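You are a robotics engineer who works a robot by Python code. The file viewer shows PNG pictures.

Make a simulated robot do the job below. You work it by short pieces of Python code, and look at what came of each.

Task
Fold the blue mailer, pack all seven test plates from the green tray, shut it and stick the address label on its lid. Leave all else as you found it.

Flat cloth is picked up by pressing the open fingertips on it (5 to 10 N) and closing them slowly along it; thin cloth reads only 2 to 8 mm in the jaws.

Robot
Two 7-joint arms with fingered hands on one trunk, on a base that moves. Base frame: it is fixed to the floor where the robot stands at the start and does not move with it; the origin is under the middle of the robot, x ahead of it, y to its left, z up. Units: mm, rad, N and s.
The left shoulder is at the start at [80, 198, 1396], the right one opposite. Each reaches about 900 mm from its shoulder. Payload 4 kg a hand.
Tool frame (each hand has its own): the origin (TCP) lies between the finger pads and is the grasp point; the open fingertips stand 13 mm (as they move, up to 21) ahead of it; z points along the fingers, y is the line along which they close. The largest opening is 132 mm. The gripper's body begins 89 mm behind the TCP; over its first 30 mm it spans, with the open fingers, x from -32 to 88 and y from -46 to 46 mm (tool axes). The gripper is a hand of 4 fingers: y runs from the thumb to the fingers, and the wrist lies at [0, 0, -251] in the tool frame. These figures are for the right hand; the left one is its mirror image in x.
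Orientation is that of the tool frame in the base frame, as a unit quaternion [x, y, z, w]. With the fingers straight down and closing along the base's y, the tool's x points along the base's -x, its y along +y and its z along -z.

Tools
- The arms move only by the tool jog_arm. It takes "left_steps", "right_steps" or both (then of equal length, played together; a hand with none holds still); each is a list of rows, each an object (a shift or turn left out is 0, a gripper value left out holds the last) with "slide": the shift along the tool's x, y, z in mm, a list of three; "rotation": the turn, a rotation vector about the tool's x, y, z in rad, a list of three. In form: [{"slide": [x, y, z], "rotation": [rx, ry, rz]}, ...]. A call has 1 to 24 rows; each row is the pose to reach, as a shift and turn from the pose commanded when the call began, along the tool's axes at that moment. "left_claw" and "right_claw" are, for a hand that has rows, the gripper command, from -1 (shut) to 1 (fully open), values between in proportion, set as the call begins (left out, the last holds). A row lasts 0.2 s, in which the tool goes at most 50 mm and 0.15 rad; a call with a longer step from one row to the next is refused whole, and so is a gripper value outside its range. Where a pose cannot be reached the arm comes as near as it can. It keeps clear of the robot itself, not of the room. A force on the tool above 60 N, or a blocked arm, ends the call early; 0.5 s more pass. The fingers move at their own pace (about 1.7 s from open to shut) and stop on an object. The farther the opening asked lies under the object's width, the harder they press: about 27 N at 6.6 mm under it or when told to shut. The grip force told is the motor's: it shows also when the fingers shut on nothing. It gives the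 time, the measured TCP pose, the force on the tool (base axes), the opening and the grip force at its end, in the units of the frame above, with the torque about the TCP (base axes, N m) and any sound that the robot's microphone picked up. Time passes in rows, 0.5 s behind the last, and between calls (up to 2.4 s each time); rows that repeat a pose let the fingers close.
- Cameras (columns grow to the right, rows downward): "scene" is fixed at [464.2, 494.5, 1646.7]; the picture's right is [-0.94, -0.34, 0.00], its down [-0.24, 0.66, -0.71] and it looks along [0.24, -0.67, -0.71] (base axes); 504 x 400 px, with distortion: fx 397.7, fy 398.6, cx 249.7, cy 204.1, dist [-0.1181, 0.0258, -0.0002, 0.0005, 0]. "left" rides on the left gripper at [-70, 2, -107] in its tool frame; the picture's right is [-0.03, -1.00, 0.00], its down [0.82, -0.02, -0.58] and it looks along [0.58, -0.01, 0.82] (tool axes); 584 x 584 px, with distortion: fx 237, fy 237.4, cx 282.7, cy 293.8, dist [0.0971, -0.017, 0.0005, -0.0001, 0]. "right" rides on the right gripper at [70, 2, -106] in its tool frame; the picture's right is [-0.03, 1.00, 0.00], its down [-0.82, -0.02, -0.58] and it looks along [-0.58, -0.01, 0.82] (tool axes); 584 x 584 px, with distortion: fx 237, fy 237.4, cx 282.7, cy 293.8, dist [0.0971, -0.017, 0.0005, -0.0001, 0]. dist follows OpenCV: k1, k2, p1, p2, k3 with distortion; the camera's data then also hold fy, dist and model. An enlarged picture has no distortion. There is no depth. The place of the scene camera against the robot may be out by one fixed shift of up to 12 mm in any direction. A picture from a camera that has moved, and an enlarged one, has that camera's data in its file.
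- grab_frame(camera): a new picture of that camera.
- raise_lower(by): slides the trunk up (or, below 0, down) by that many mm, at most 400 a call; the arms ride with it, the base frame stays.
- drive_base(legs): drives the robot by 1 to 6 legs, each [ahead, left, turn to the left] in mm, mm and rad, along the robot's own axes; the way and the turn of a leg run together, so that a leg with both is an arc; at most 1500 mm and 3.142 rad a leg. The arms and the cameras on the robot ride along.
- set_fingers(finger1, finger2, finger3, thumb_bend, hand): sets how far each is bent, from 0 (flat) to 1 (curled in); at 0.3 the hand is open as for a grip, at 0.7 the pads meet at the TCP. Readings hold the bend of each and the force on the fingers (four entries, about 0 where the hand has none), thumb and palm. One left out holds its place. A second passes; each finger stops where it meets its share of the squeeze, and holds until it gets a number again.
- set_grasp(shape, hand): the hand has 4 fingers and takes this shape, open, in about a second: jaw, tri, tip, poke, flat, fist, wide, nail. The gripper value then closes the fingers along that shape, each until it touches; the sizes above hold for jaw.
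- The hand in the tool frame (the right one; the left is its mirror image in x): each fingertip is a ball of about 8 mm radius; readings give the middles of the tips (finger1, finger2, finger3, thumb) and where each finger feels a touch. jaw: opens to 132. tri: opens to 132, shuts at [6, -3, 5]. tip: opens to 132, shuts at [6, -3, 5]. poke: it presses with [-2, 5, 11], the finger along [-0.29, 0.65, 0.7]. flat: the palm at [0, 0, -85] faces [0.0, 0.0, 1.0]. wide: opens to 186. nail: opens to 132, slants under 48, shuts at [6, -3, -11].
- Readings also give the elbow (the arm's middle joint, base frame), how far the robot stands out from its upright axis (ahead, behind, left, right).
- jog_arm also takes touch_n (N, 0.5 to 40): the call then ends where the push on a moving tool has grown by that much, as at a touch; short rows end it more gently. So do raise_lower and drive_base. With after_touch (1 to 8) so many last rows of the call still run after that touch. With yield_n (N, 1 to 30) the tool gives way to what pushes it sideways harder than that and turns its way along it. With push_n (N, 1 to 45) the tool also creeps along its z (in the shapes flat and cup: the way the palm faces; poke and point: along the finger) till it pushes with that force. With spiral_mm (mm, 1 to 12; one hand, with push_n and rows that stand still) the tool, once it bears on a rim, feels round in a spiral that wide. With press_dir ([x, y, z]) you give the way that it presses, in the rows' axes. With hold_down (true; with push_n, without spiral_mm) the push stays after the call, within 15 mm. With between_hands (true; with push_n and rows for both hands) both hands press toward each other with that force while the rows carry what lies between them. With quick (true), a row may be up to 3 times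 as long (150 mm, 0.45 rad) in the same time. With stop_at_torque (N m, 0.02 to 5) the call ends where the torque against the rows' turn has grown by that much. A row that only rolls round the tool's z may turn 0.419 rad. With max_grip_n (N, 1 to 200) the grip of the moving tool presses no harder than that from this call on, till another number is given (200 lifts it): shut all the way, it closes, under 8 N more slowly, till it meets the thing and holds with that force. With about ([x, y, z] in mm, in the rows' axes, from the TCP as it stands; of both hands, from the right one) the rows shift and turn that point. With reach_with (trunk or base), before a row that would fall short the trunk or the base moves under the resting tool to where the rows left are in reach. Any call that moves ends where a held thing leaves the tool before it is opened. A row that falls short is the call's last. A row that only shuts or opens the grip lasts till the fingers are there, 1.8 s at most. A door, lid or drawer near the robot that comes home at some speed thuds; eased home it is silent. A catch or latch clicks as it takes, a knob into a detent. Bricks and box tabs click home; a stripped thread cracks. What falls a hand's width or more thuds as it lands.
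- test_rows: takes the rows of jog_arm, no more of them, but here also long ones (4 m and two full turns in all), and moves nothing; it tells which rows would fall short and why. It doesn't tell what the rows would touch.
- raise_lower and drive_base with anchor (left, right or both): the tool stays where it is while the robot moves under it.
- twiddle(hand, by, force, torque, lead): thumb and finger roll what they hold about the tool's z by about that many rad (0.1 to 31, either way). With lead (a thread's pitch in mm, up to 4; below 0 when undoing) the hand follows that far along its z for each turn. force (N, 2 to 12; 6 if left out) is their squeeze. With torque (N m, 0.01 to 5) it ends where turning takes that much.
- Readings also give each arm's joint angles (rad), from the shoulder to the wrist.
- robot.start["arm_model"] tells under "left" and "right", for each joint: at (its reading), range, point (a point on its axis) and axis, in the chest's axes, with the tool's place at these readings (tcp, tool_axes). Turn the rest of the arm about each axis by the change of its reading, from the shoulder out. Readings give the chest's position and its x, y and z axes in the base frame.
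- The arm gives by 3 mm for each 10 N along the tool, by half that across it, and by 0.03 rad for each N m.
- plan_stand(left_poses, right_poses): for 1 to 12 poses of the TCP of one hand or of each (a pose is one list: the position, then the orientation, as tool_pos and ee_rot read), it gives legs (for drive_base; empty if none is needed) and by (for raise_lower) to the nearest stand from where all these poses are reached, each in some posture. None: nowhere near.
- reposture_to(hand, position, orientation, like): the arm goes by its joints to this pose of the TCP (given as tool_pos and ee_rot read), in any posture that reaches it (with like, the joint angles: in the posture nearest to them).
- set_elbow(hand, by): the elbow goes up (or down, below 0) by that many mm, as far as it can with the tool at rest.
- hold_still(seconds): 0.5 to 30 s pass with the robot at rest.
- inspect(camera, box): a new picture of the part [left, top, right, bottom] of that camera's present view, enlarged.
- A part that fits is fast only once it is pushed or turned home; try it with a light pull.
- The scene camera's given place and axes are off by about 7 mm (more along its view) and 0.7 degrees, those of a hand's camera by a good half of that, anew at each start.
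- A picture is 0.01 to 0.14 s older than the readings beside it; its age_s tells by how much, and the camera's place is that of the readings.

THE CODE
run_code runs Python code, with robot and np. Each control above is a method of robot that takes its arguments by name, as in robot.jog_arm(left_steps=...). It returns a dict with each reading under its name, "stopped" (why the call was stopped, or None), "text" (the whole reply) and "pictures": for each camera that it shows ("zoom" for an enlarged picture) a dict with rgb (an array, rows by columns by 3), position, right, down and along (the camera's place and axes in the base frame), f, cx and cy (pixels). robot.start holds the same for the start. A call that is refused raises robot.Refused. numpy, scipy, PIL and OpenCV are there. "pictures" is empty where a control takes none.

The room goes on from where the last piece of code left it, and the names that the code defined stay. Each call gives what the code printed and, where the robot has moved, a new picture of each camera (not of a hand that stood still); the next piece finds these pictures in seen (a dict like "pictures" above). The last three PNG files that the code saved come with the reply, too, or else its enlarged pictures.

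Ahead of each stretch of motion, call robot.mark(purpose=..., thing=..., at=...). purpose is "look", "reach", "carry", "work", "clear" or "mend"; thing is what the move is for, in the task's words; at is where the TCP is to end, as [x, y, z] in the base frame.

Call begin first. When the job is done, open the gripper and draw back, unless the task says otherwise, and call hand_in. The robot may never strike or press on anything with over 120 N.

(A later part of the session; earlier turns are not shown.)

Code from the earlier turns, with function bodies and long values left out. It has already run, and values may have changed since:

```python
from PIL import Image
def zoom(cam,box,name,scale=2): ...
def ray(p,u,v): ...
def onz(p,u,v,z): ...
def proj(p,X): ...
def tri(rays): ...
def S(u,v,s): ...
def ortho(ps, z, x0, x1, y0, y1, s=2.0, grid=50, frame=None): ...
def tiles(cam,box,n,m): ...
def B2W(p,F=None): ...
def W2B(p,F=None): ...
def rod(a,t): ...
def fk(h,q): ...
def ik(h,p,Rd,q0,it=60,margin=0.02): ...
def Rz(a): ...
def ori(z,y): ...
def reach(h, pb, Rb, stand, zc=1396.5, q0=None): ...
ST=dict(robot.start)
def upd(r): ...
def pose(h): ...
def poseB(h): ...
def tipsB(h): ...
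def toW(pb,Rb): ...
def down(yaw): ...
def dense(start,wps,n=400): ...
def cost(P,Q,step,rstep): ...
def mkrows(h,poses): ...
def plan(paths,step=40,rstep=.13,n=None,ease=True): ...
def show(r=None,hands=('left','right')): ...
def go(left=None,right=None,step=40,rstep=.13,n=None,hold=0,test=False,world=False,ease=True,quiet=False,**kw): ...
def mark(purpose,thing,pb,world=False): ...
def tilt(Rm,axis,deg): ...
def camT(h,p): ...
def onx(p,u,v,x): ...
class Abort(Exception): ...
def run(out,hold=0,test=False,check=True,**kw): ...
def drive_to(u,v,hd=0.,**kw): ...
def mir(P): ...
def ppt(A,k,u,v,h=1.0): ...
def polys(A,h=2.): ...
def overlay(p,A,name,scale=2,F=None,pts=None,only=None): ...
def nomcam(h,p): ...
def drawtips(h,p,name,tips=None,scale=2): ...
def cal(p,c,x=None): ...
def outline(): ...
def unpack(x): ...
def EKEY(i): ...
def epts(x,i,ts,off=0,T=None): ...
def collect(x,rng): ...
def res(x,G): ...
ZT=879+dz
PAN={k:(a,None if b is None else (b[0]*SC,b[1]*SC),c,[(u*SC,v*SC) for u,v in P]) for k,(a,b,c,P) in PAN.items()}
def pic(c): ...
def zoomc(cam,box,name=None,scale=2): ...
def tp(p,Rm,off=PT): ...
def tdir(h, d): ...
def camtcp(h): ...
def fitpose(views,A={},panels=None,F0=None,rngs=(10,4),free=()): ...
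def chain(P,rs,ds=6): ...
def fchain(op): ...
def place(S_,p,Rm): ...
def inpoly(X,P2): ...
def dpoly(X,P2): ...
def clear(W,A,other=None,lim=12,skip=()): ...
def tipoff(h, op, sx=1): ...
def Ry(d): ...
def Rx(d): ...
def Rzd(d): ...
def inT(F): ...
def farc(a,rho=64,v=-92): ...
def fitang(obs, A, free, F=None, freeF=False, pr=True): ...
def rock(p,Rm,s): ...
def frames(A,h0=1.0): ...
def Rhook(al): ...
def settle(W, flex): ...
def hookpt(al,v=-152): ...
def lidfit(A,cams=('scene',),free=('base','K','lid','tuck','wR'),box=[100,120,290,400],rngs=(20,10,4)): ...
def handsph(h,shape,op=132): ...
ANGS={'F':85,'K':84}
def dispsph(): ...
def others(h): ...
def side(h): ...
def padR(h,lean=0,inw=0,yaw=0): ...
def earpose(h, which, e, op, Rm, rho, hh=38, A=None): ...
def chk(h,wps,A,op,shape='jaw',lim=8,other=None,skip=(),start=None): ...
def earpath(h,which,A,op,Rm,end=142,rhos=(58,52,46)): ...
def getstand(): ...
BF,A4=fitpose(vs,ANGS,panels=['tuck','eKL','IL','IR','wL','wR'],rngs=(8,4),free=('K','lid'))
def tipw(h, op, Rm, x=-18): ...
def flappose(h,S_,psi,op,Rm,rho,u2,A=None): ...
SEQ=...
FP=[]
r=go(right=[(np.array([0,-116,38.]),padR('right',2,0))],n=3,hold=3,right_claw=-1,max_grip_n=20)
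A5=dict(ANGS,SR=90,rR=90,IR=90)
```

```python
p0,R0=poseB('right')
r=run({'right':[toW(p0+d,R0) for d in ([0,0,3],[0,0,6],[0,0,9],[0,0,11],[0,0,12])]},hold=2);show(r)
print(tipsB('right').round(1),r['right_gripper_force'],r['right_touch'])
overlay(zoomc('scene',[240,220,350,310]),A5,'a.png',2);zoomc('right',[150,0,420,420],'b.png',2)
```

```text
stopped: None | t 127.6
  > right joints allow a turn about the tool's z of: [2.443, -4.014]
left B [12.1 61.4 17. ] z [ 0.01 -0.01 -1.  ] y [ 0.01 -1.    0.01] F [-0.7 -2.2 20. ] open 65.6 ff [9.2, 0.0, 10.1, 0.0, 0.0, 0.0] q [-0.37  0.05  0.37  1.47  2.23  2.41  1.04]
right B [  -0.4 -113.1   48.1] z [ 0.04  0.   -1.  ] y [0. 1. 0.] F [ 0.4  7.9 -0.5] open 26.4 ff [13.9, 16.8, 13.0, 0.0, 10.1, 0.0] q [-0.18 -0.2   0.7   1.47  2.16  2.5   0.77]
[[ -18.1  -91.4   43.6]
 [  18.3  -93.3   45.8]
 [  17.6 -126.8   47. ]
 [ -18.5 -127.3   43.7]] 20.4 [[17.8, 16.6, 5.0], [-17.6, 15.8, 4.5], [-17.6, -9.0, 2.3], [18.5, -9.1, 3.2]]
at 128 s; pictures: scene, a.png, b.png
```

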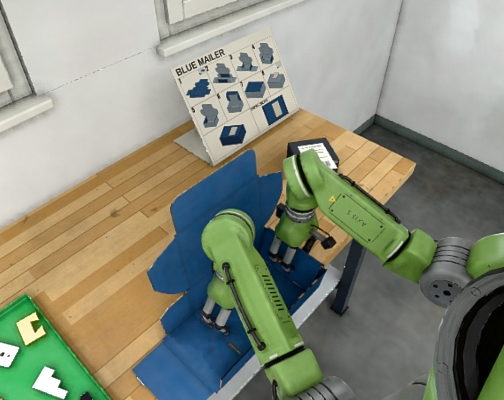

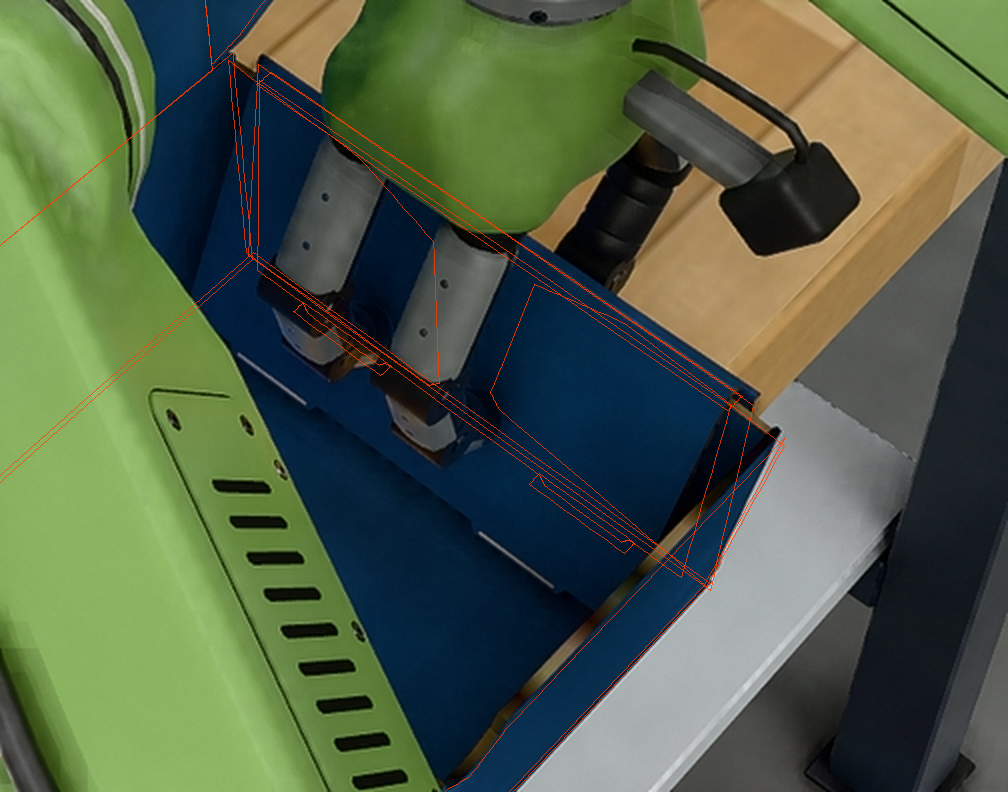

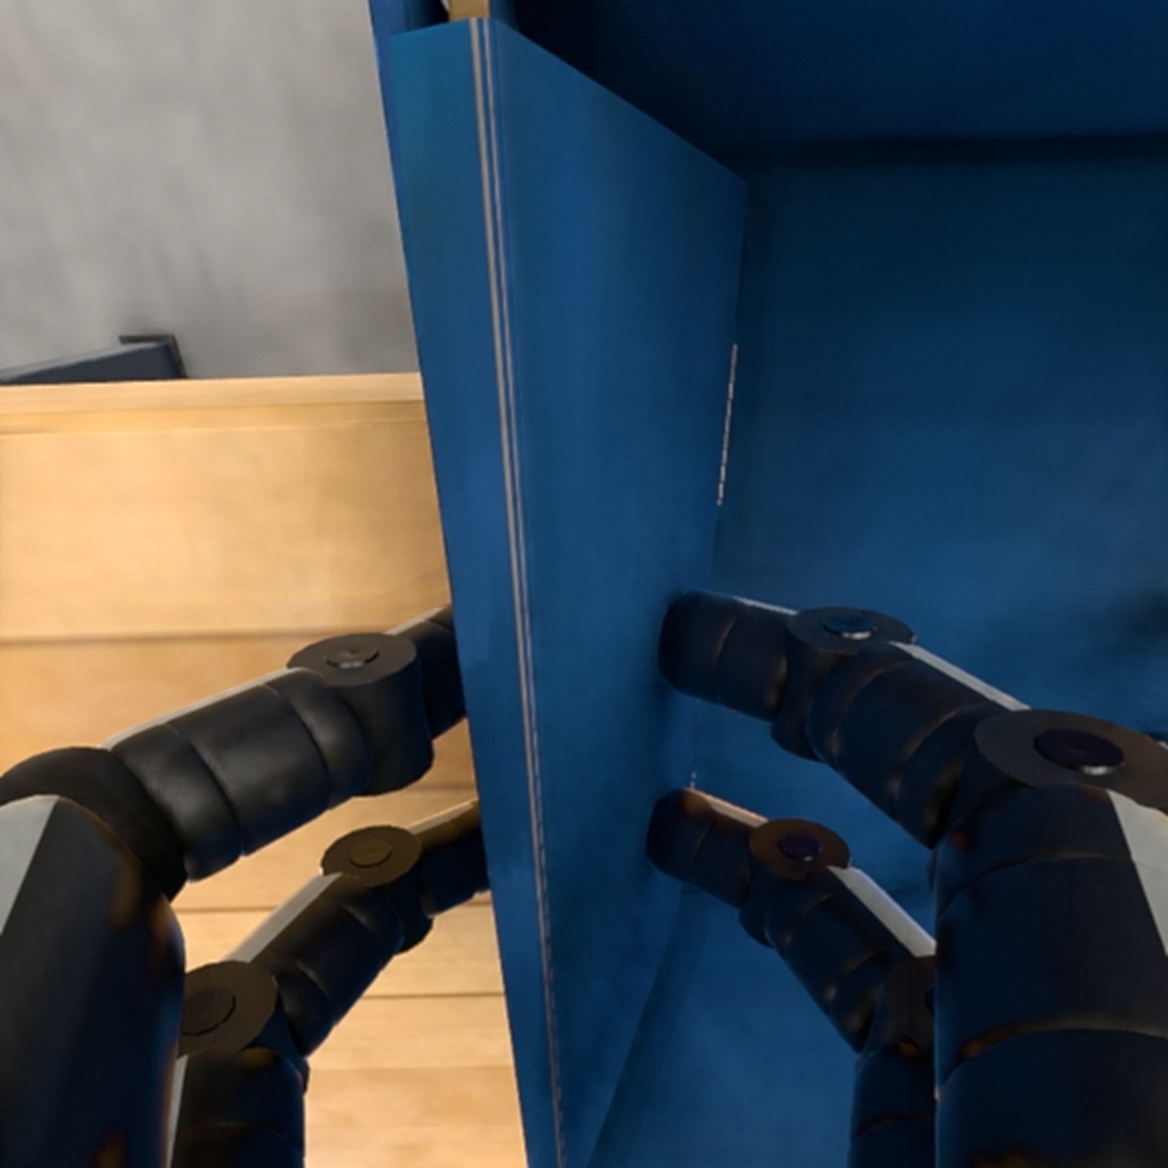

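```python
ps=zoomc('scene',[240,220,350,310]);pr_=zoomc('right',[150,0,420,420])
def T2(a,b,p1=None,p2=None,s1=2,s2=2):
    X,e=tri([ray(p1 or ps,*S(*a,s1)),ray(p2 or pr_,*S(*b,s2))]);return W2B(X).round(1),np.round(e[0],1)
print('tab front end',T2((552,588),(735,345)),'rear end',T2((479,532),(719,505)))
print('on h=3',W2B(onz(ps,*S(552,588,2),ZT+3)).round(1),W2B(onz(pr_,*S(735,345,2),ZT+3)).round(1))
zoomc('right',[200,0,290,90],'a.png',2);zoomc('right',[290,40,380,220],'b.png',2)
p3=zoomc('scene',[295,250,335,295]);Image.fromarray((255*(p3['rgb']/255.)**.55).astype(np.uint8)).resize((1008,792),Image.LANCZOS).save('c.png')
```

```text
tab front end (array([-51.4, -85.3,  10.4]), np.float64(1.1)) rear end (array([-27.3, -85.4,  11.4]), np.float64(1.2))
on h=3 [-50.1 -89.7   3. ] [-49.7 -83.5   3. ]
at 128 s; pictures: a.png, b.png, c.png
```

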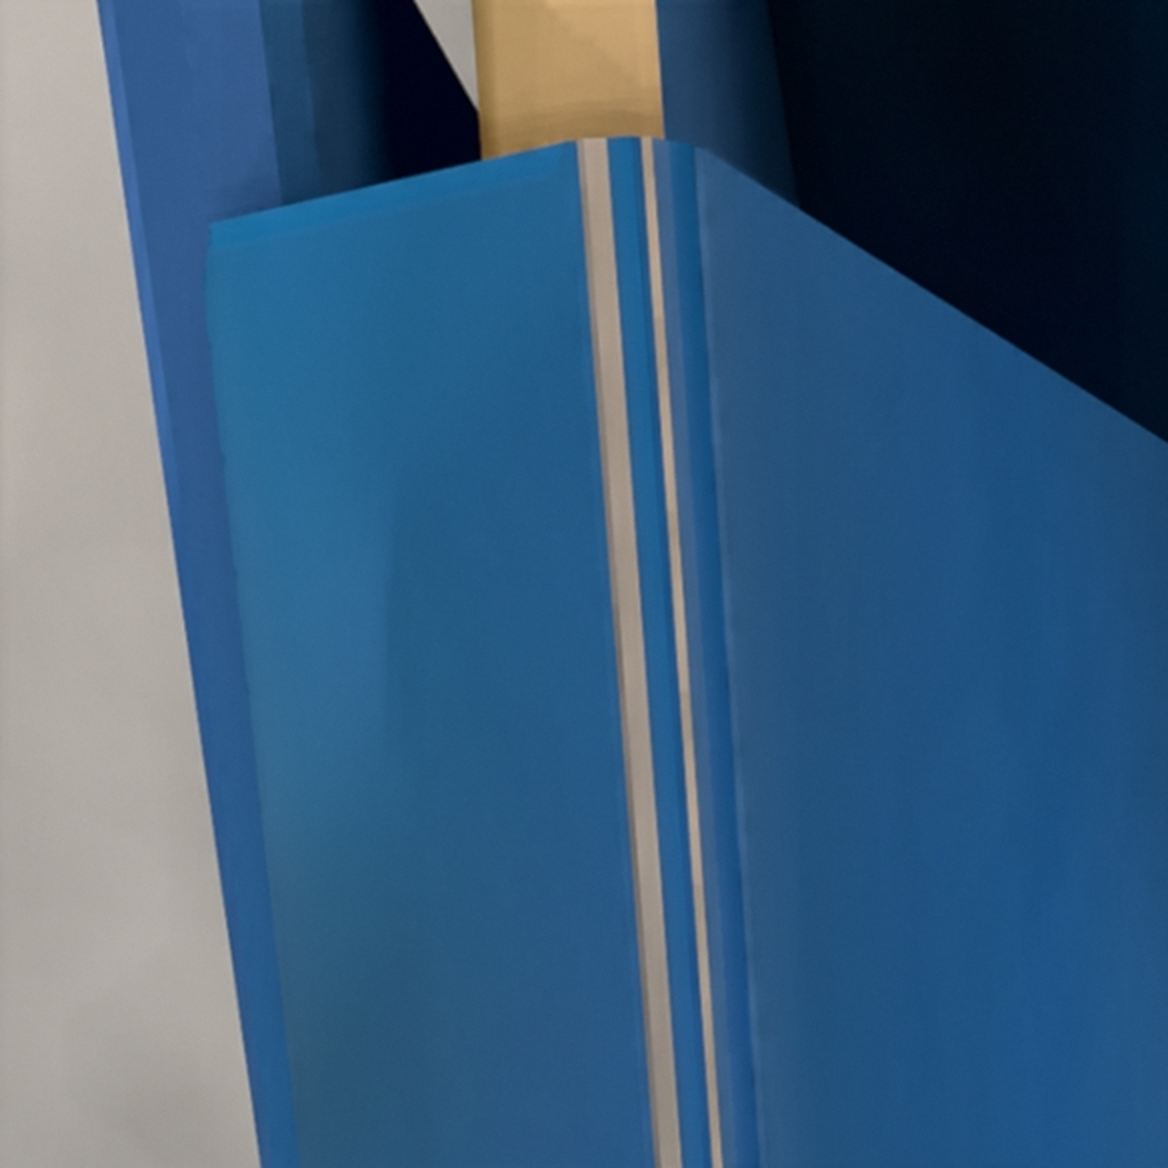

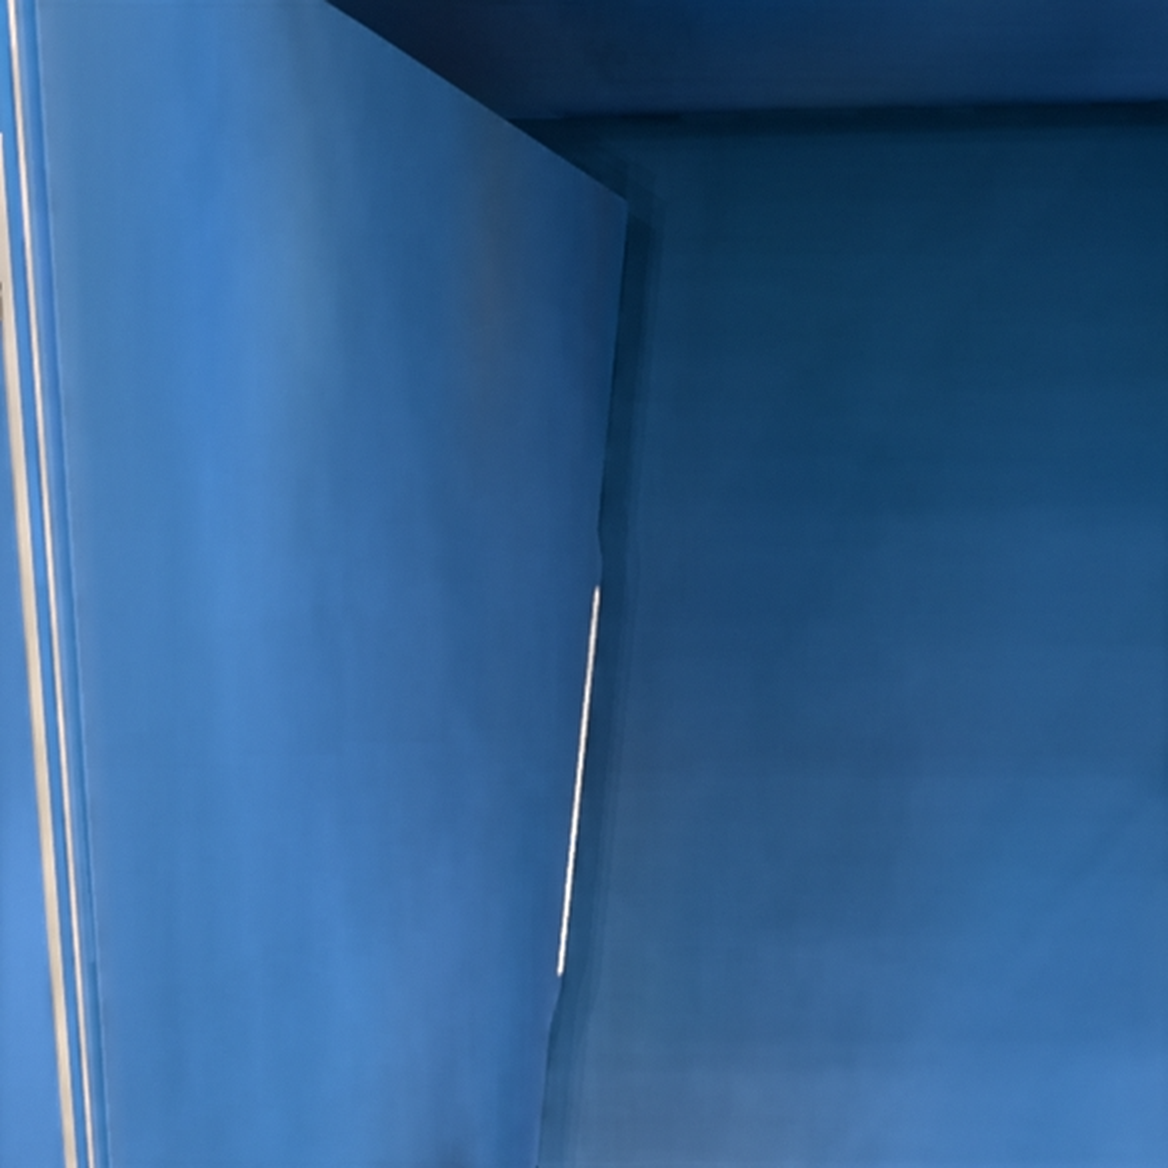

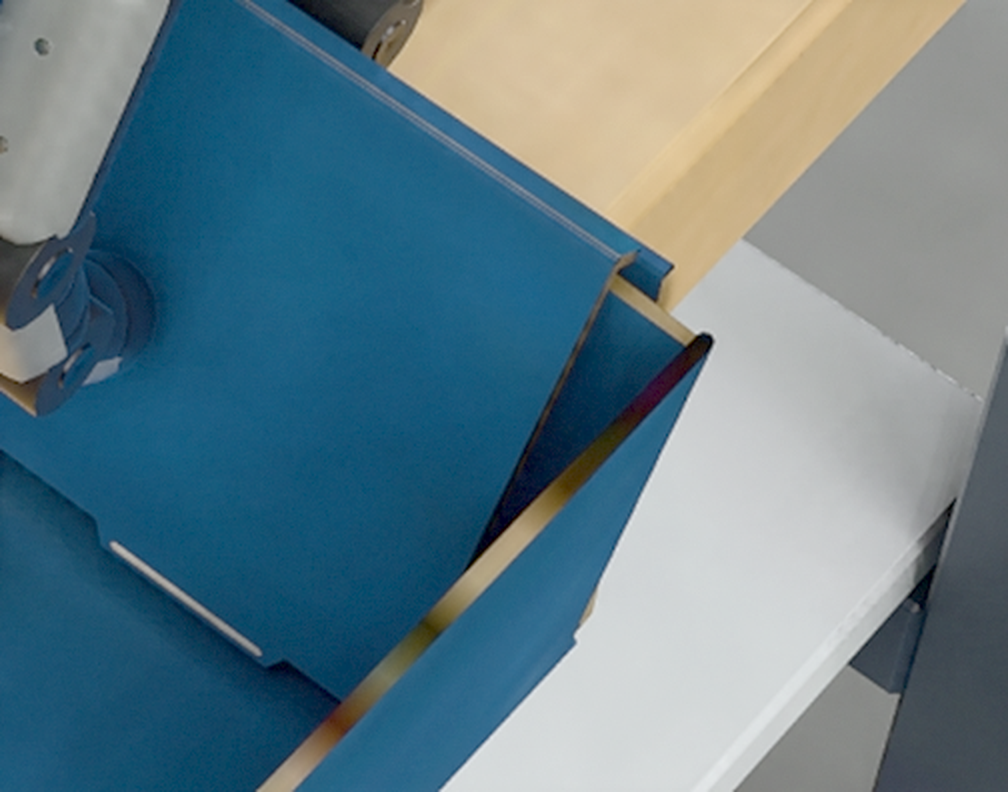

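```python
pa=zoomc('right',[200,0,290,90]);
print('flap hinge front',T2((620,260),(690,146),p3,pa),'strip outer front',T2((640,251),(212,222),p3,pa))
def bright(p,name,sc=2,g=.55):
    im=Image.fromarray((255*(p['rgb']/255.)**g).astype(np.uint8));im.resize((int(im.width*sc),int(im.height*sc)),Image.LANCZOS).save(name);return p
p4=bright(zoomc('scene',[315,255,333,273]),'a.png');p5=bright(zoomc('scene',[258,220,278,238]),'b.png');p6=bright(zoomc('right',[245,385,315,455]),'c.png')
A7,_=fitang([(p3,(708,338),2,'F',(-159,-118))],dict(ANGS),['F'])
```

```text
flap hinge front (array([ -73.9, -115.9,   85.7]), np.float64(1.1)) strip outer front (array([ -73.8, -122.5,   80.7]), np.float64(0.5))
{'F': 83.8} res [0.1]
at 128 s; pictures: a.png, b.png, c.png
```

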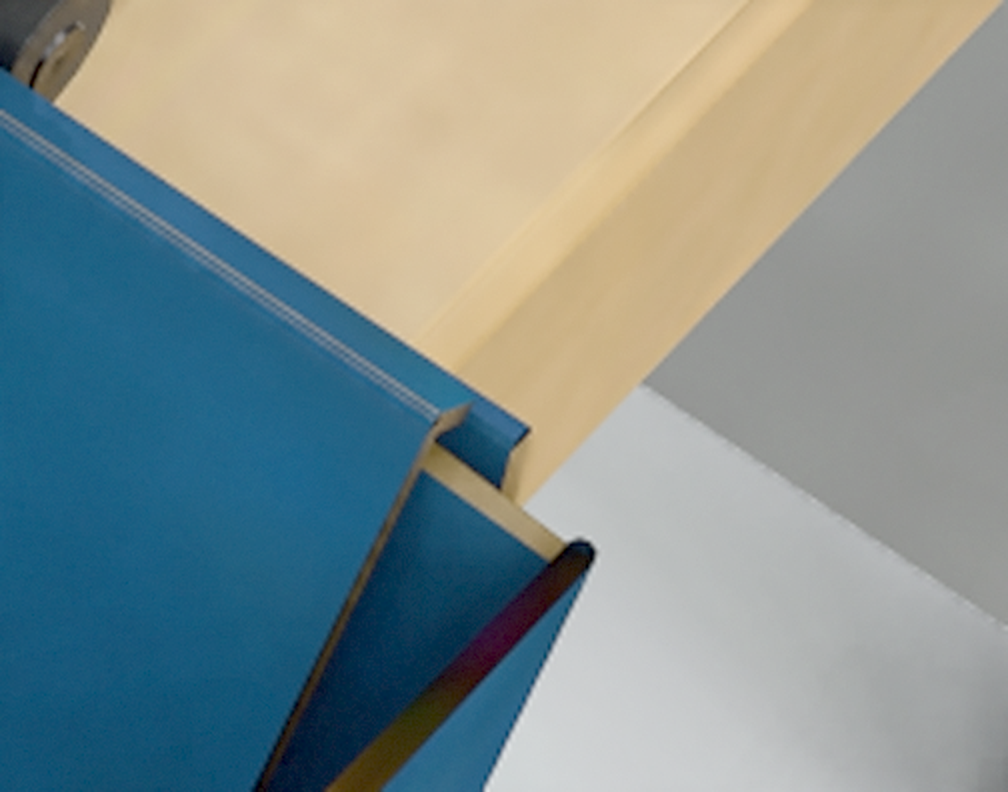

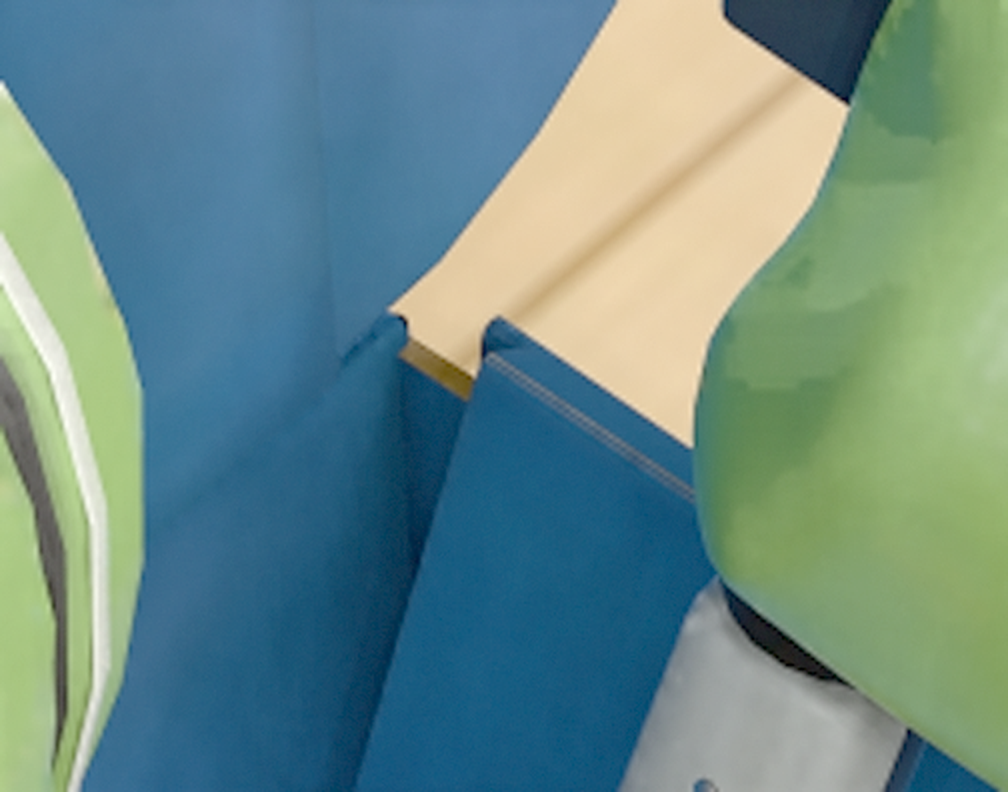

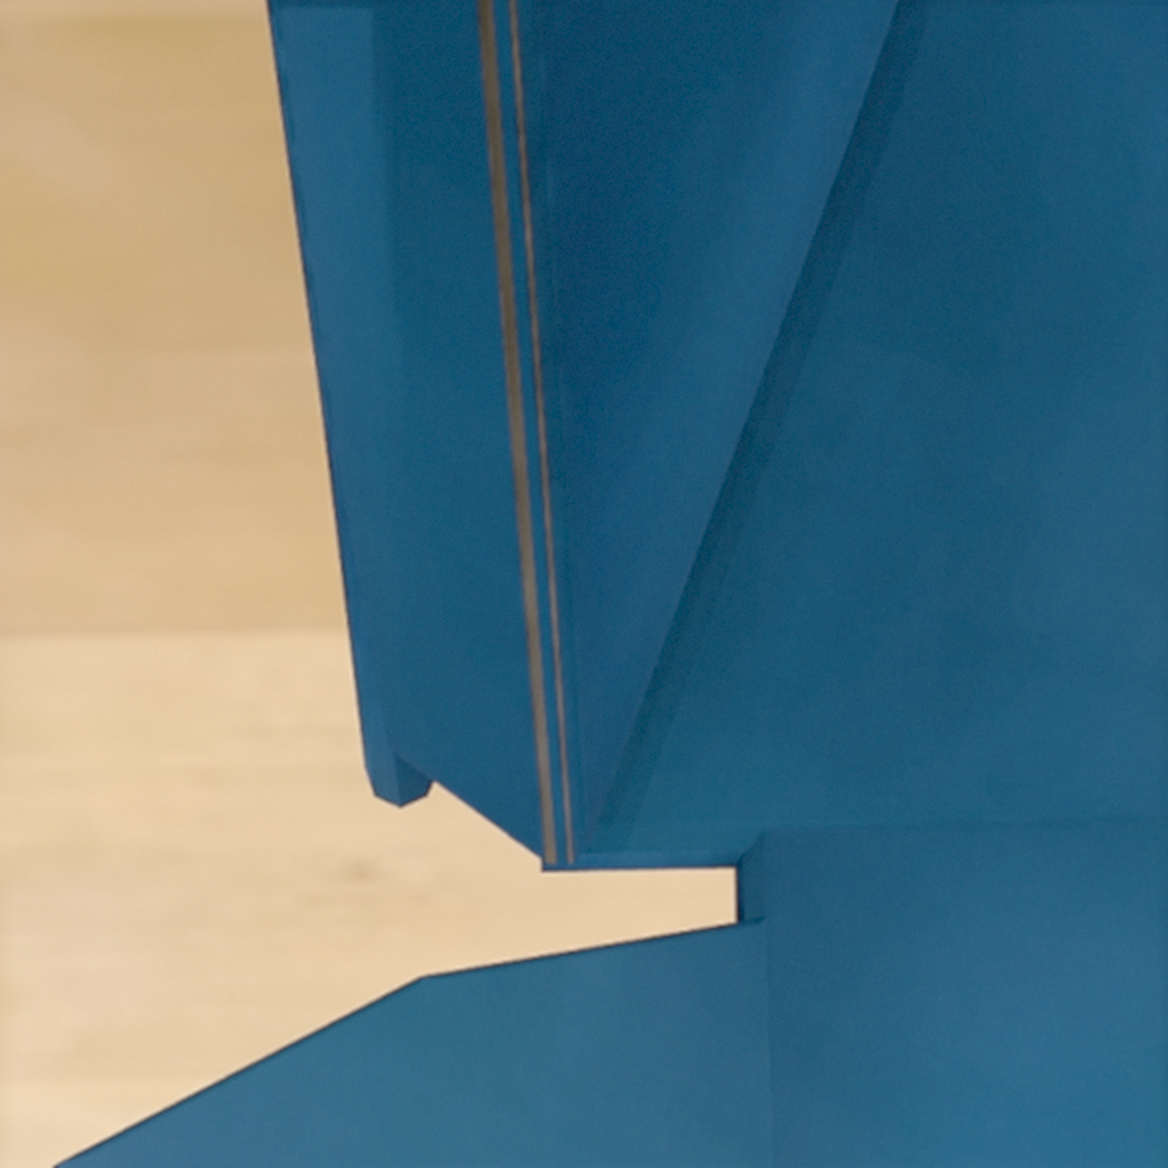

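```python
import inspect as _i
print(SEQ); print(ANGS); print(BF)
print(poseB('right'), poseB('left'))
print(tipsB('right'))
print({k:(v if not isinstance(v,(dict,list,np.ndarray)) else type(v)) for k,v in ST.items()})
```

```text
[(3, 2, 186, 8, 0, 69, -59), (10, 6, 186, 8, 0, 67, -59), (18, 10, 186, 8, 0, 65, -50), (30, 14, 186, 8, 0, 62, -25), (45, 16, 186, 8, 0, 58, 5), (60, 16, 120, 9, 8, 55, 15), (75, 16, 70, 10, 16, 50, 18), (90, 16, 58, 10, 20, 48, 18), (90, 35, 58, 10, 20, 48, 18), (90, 55, 58, 8, 20, 48, 18), (90, 75, 58, 6, 20, 48, 18), (90, 95, 58, 5, 20, 48, 18), (90, 120, 50, 4, 12, 48, 18), (90, 150, 34, 3, 5, 48, 18), (90, 178, 10, 3, 0, 48, 18)]
{'F': 81.2, 'K': 82.7, 'eKR': 94.4, 'eFR': 89.9}
(array([604.32325022,  49.57697879]), np.float64(-0.4036961042731914))
(array([  -0.415194  , -113.13433651,   48.10419629]), array([[-9.99349772e-01,  8.37219563e-04,  3.60462635e-02],
       [ 9.56065580e-04,  9.99994164e-01,  3.27993057e-03],
       [-3.60433071e-02,  3.31226046e-03, -9.99344740e-01]])) (array([12.12320366, 61.42269883, 17.00419629]), array([[ 0.99988464,  0.01319401,  0.00752554],
       [ 0.01324365, -0.99989062, -0.00658495],
       [ 0.00743784,  0.00668385, -0.99995   ]]))
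[[ -18.14480682  -91.40455784   43.63345266]
 [  18.29742749  -93.34239509   45.84215034]
 [  17.62291062 -126.84588985   47.0087118 ]
 [ -18.48187719 -127.3047175    43.70359847]]
{'stopped': None, 'text': "time: 127.6\nleft_tool_pos: [639.6, 101.3, 896.9]\nleft_ee_rot: [0.981, -0.194, 0.003, 0.004]\nleft_force: [-1.5, -1.7, 20.0]\nleft_mean force: [-2.29, -1.46, 19.69]\nleft_still pressing with: 20\nleft_moment: [0.02, 0.03, 0.14]\nleft_opening: 65.6\nleft_gripper_force: 0.1\nleft_shape: wide\nleft_bend: [0.49, 0.5, 0.51, 0.5]\nleft_finger forces: [9.2, 0.0, 10.1, 0.0, 0.0, 0.0]\nleft_fingertips: [[-18.4, 42.4, 5.1], [18.0, 40.5, 5.0], [18.1, -40.2, 5.7], [-18.8, -41.6, 5.2]]\nleft_touch: [[-20.2, 44.2, 14.4], -, [16.0, -41.0, 14.4], -]\nleft_joint angles: [-0.368, 0.052, 0.374, 1.468, 2.227, 2.412, 1.037]\nleft_elbow: [422.1, 315.3, 1087.2]\nright_tool_pos: [559.5, -54.3, 928.0]\nright_ee_rot: [0.201, 0.98, -0.002, 0.018]\nright_force: [3.5, 7.1, -0.5]\nright_mean force: [3.43, 8.44, -0.38]\nright_moment: [0.12, -0.14, 0.06]\nright_opening: 26.4\nright_gripper_force: 20.4\nright_shape: wide\nright_bend: [0.63, 0.63, 0.68, 0.64]\nright_finger forces: [13.9, 16.8, 13.0, 0.0, 10.1, 0.0]\nright_fingertips: [[17.9, 21.7, 3.9], [-18.6, 19.8, 3.0], [-18.0, -13.7, 1.7], [18.2, -14.2, 3.7]]\nright_touch: [[17.8, 16.6, 5.0], [-17.6, 15.8, 4.5], [-17.6, -9.0, 2.3], [18.5, -9.1, 3.2]]\nright_joint angles: [-0.182, -0.204, 0.698, 1.47, 2.161, 2.496, 0.766]\nright_elbow: [263.4, 14.6, 1097.3]\nright joints allow a turn about the tool's z of: [2.443, -4.014]\ntrunk travel left (down, up): [-798.0, 42.0]\nrobot x, y, heading: [193.4, 242.6, -0.41]\nstands out: [523.0, 275.0, 287.0, 276.0]\nchest position: [193.2, 245.6, 1392.3]\nchest axes: [[0.9171, -0.3986, 0.0], [0.3986, 0.9171, -0.0007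], [0.0003, 0.0006, 1.0]]", 'time': 127.6, 'left_tool_pos': <class 'list'>, 'left_ee_rot': <class 'list'>, 'left_force': <class 'list'>, 'left_moment': <class 'list'>, 'left_opening': 65.6, 'left_gripper_force': 0.1, 'left_shape': 'wide', 'left_bend': <class 'list'>, 'left_finger forces': <class 'list'>, 'left_fingertips': <class 'list'>, 'left_joint angles': <class 'list'>, 'left_elbow': <class 'list'>, 'right_tool_pos': <class 'list'>, 'right_ee_rot': <class 'list'>, 'right_force': <class 'list'>, 'right_moment': <class 'list'>, 'right_opening': 26.4, 'right_gripper_force': 20.4, 'right_shape': 'wide', 'right_bend': <class 'list'>, 'right_finger forces': <class 'list'>, 'right_fingertips': <class 'list'>, 'right_joint angles': <class 'list'>, 'right_elbow': <class 'list'>, 'trunk travel left (down, up)': <class 'list'>, 'robot x, y, heading': <class 'list'>, 'stands out': <class 'list'>, 'chest position': <class 'list'>, 'chest axes': <class 'list'>, 'pictures': <class 'dict'>, 'arm_model': <class 'dict'>, 'right hand out of reach, approached as far as the arm can': "row 5 (row 5: the arm would meet the robot's body; short by 16.0 mm and 0.07 rad)", "left joints allow a turn about the tool's z of": <class 'list'>, "right joints allow a turn about the tool's z of": <class 'list'>, 'left_still pressing with': 20, 'left_touch': <class 'list'>, 'stopped in row 6 (right hand)': "the force on the tool changed by as much as was asked; the commanded pose now lies on the row's line, as far along as the tool got", 'left_mean force': <class 'list'>, 'right_mean force': <class 'list'>, 'right_touch': <class 'list'>}
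at 128 s; pictures: none, as the robot has not moved
```

```python
pR=pic('right');pL=pic('left');pS=pic('scene')
Image.fromarray(pR['rgb']).resize((1168,1168),Image.LANCZOS).save('a.png')
Image.fromarray(pL['rgb']).resize((1168,1168),Image.LANCZOS).save('b.png')
Image.fromarray(pS['rgb']).resize((1260,1000),Image.LANCZOS).save('c.png')
for k,v in PAN.items(): print(k,v[0],v[1],v[2],np.round(v[3],1).tolist())
```

```text
base None None None [[-78.9, -119.4], [78.9, -119.4], [78.9, 119.4], [-78.9, 119.4]]
F base (np.float64(-78.93966024047452), np.float64(0.0)) (0, 1) [[-78.9, -117.9], [-158.9, -117.9], [-158.9, -10.9], [-148.0, 0.0], [-158.9, 10.9], [-158.9, 117.9], [-78.9, 117.9]]
K base (np.float64(78.93966024047452), np.float64(0.0)) (0, -1) [[78.9, -117.9], [159.9, -117.9], [159.9, 117.9], [78.9, 117.9]]
lid K (np.float64(159.8528119869609), np.float64(0.0)) (0, -1) [[159.9, -109.5], [314.8, -109.5], [314.8, 109.5], [159.9, 109.5]]
tuck lid (np.float64(314.77189520889215), np.float64(0.0)) (0, -1) [[314.8, -104.6], [370.0, -104.6], [383.8, -98.7], [389.8, -84.9], [389.8, 84.9], [383.8, 98.7], [370.0, 104.6], [314.8, 104.6]]
eFL F (np.float64(0.0), np.float64(117.91611748420881)) (1, 0) [[-81.9, 117.9], [-81.9, 188.5], [-85.8, 192.4], [-141.1, 192.4], [-153.9, 166.8], [-156.9, 117.9]]
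eKL K (np.float64(0.0), np.float64(117.91611748420881)) (1, 0) [[81.9, 117.9], [81.9, 188.5], [85.8, 192.4], [141.1, 192.4], [153.9, 166.8], [156.9, 117.9]]
SL base (np.float64(0.0), np.float64(119.3962361137177)) (1, 0) [[-79.9, 119.4], [-79.9, 201.3], [79.9, 201.3], [79.9, 119.4]]
rL SL (np.float64(0.0), np.float64(201.29613361321003)) (1, 0) [[-76.0, 201.3], [-76.0, 207.2], [76.0, 207.2], [76.0, 201.3]]
IL rL (np.float64(0.0), np.float64(207.2166081312456)) (1, 0) [[-76.0, 207.2], [-73.0, 286.2], [-56.2, 286.2], [-54.3, 289.1], [-28.6, 289.1], [-26.6, 286.2], [26.6, 286.2], [28.6, 289.1], [54.3, 289.1], [56.2, 286.2], [73.0, 286.2], [76.0, 207.2]]
wL lid (np.float64(0.0), np.float64(109.5287785836584)) (1, 0) [[161.8, 109.5], [163.8, 120.4], [169.7, 133.2], [179.6, 146.0], [200.3, 164.8], [226.0, 180.6], [282.2, 180.6], [306.9, 109.5]]
eFR F (np.float64(0.0), np.float64(-117.91611748420881)) (-1, 0) [[-81.9, -117.9], [-81.9, -188.5], [-85.8, -192.4], [-141.1, -192.4], [-153.9, -166.8], [-156.9, -117.9]]
eKR K (np.float64(0.0), np.float64(-117.91611748420881)) (-1, 0) [[81.9, -117.9], [81.9, -188.5], [85.8, -192.4], [141.1, -192.4], [153.9, -166.8], [156.9, -117.9]]
SR base (np.float64(0.0), np.float64(-119.3962361137177)) (-1, 0) [[-79.9, -119.4], [-79.9, -201.3], [79.9, -201.3], [79.9, -119.4]]
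rR SR (np.float64(0.0), np.float64(-201.29613361321003)) (-1, 0) [[-76.0, -201.3], [-76.0, -207.2], [76.0, -207.2], [76.0, -201.3]]
IR rR (np.float64(0.0), np.float64(-207.2166081312456)) (-1, 0) [[-76.0, -207.2], [-73.0, -286.2], [-56.2, -286.2], [-54.3, -289.1], [-28.6, -289.1], [-26.6, -286.2], [26.6, -286.2], [28.6, -289.1], [54.3, -289.1], [56.2, -286.2], [73.0, -286.2], [76.0, -207.2]]
wR lid (np.float64(0.0), np.float64(-109.5287785836584)) (-1, 0) [[161.8, -109.5], [163.8, -120.4], [169.7, -133.2], [179.6, -146.0], [200.3, -164.8], [226.0, -180.6], [282.2, -180.6], [306.9, -109.5]]
at 128 s; pictures: a.png, b.png, c.png
```

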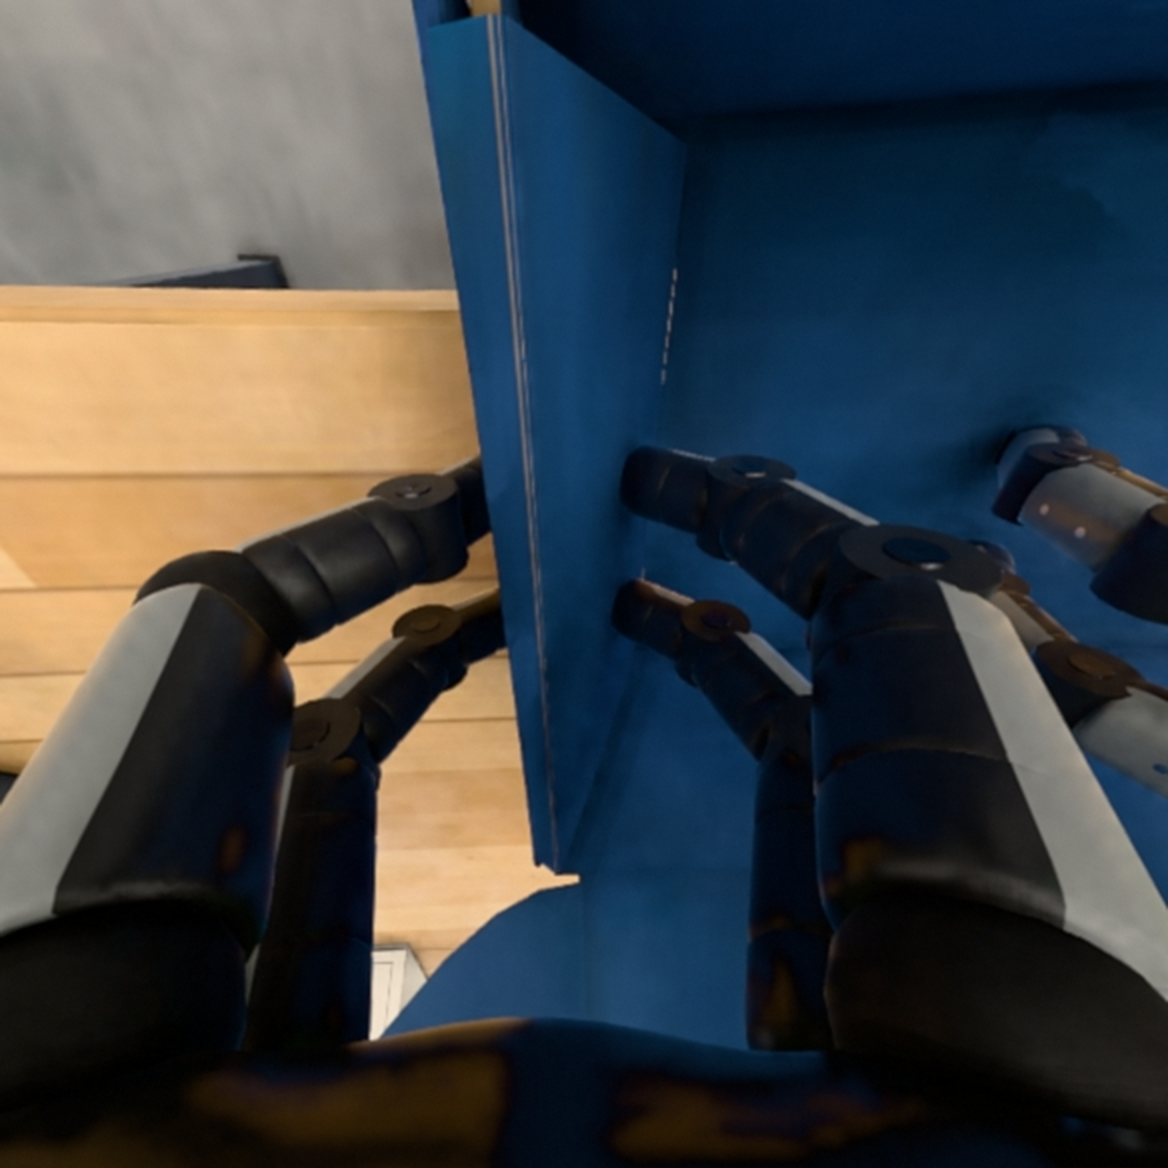

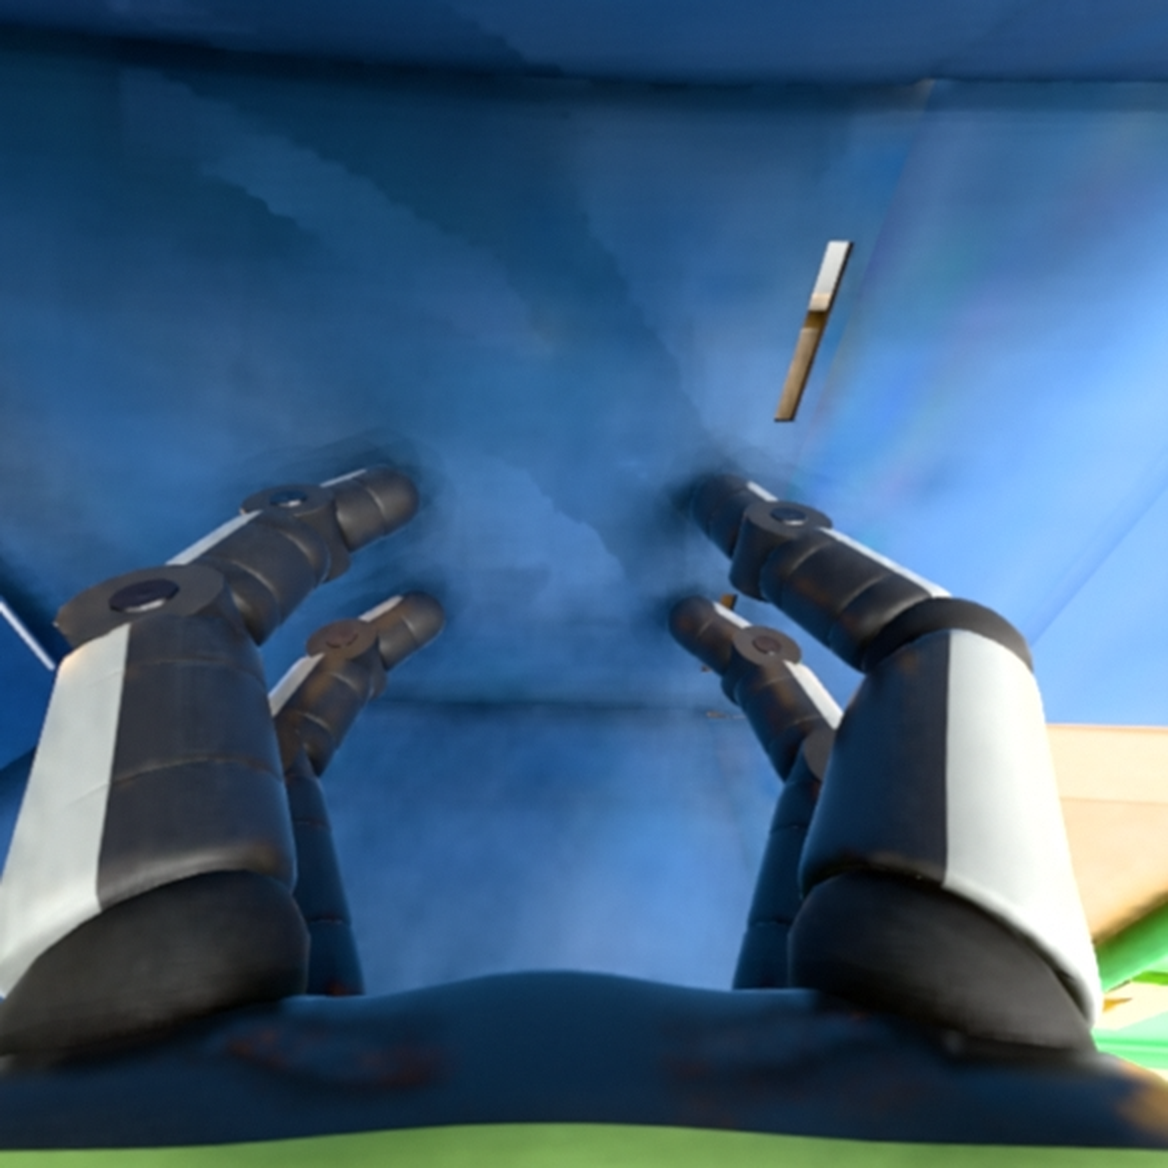

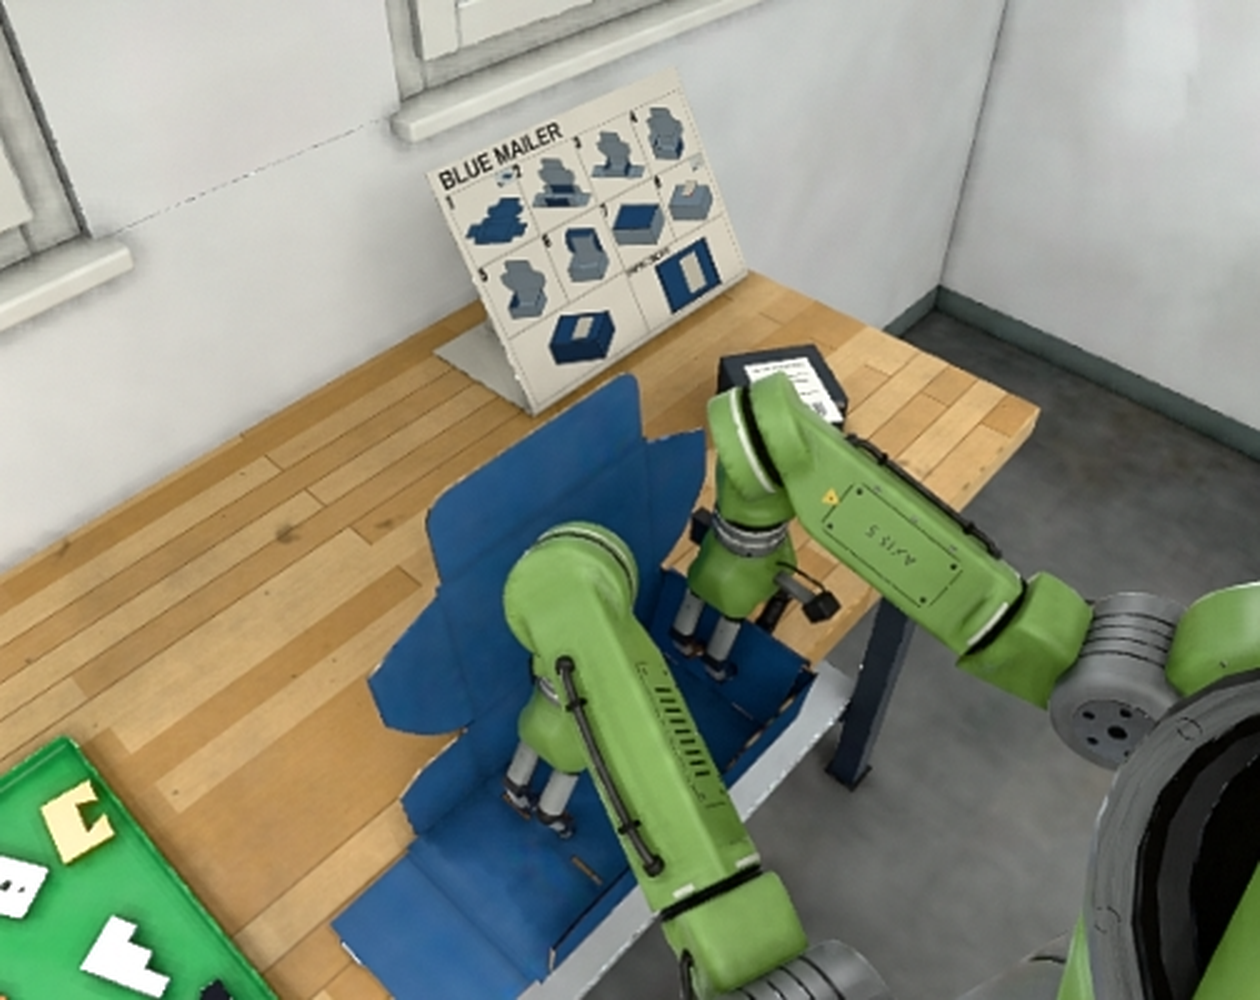

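```python
def zb(cam,box,name,scale=2,g=0.55):
    p=zoomc(cam,box); a=(255*(p['rgb']/255.)**g).astype(np.uint8)
    im=Image.fromarray(a); im.resize((int(im.width*scale),int(im.height*scale)),Image.LANCZOS).save(name); return p
z1=zb('right',[190,0,310,100],'a.png',1.8)
z2=zb('right',[240,370,340,460],'b.png',1.8)
z3=zb('scene',[280,245,345,310],'c.png',2)
print(z1['rgb'].shape,z3['rgb'].shape)
```

```text
(584, 584, 3) (396, 504, 3)
at 128 s; pictures: a.png, b.png, c.png
```

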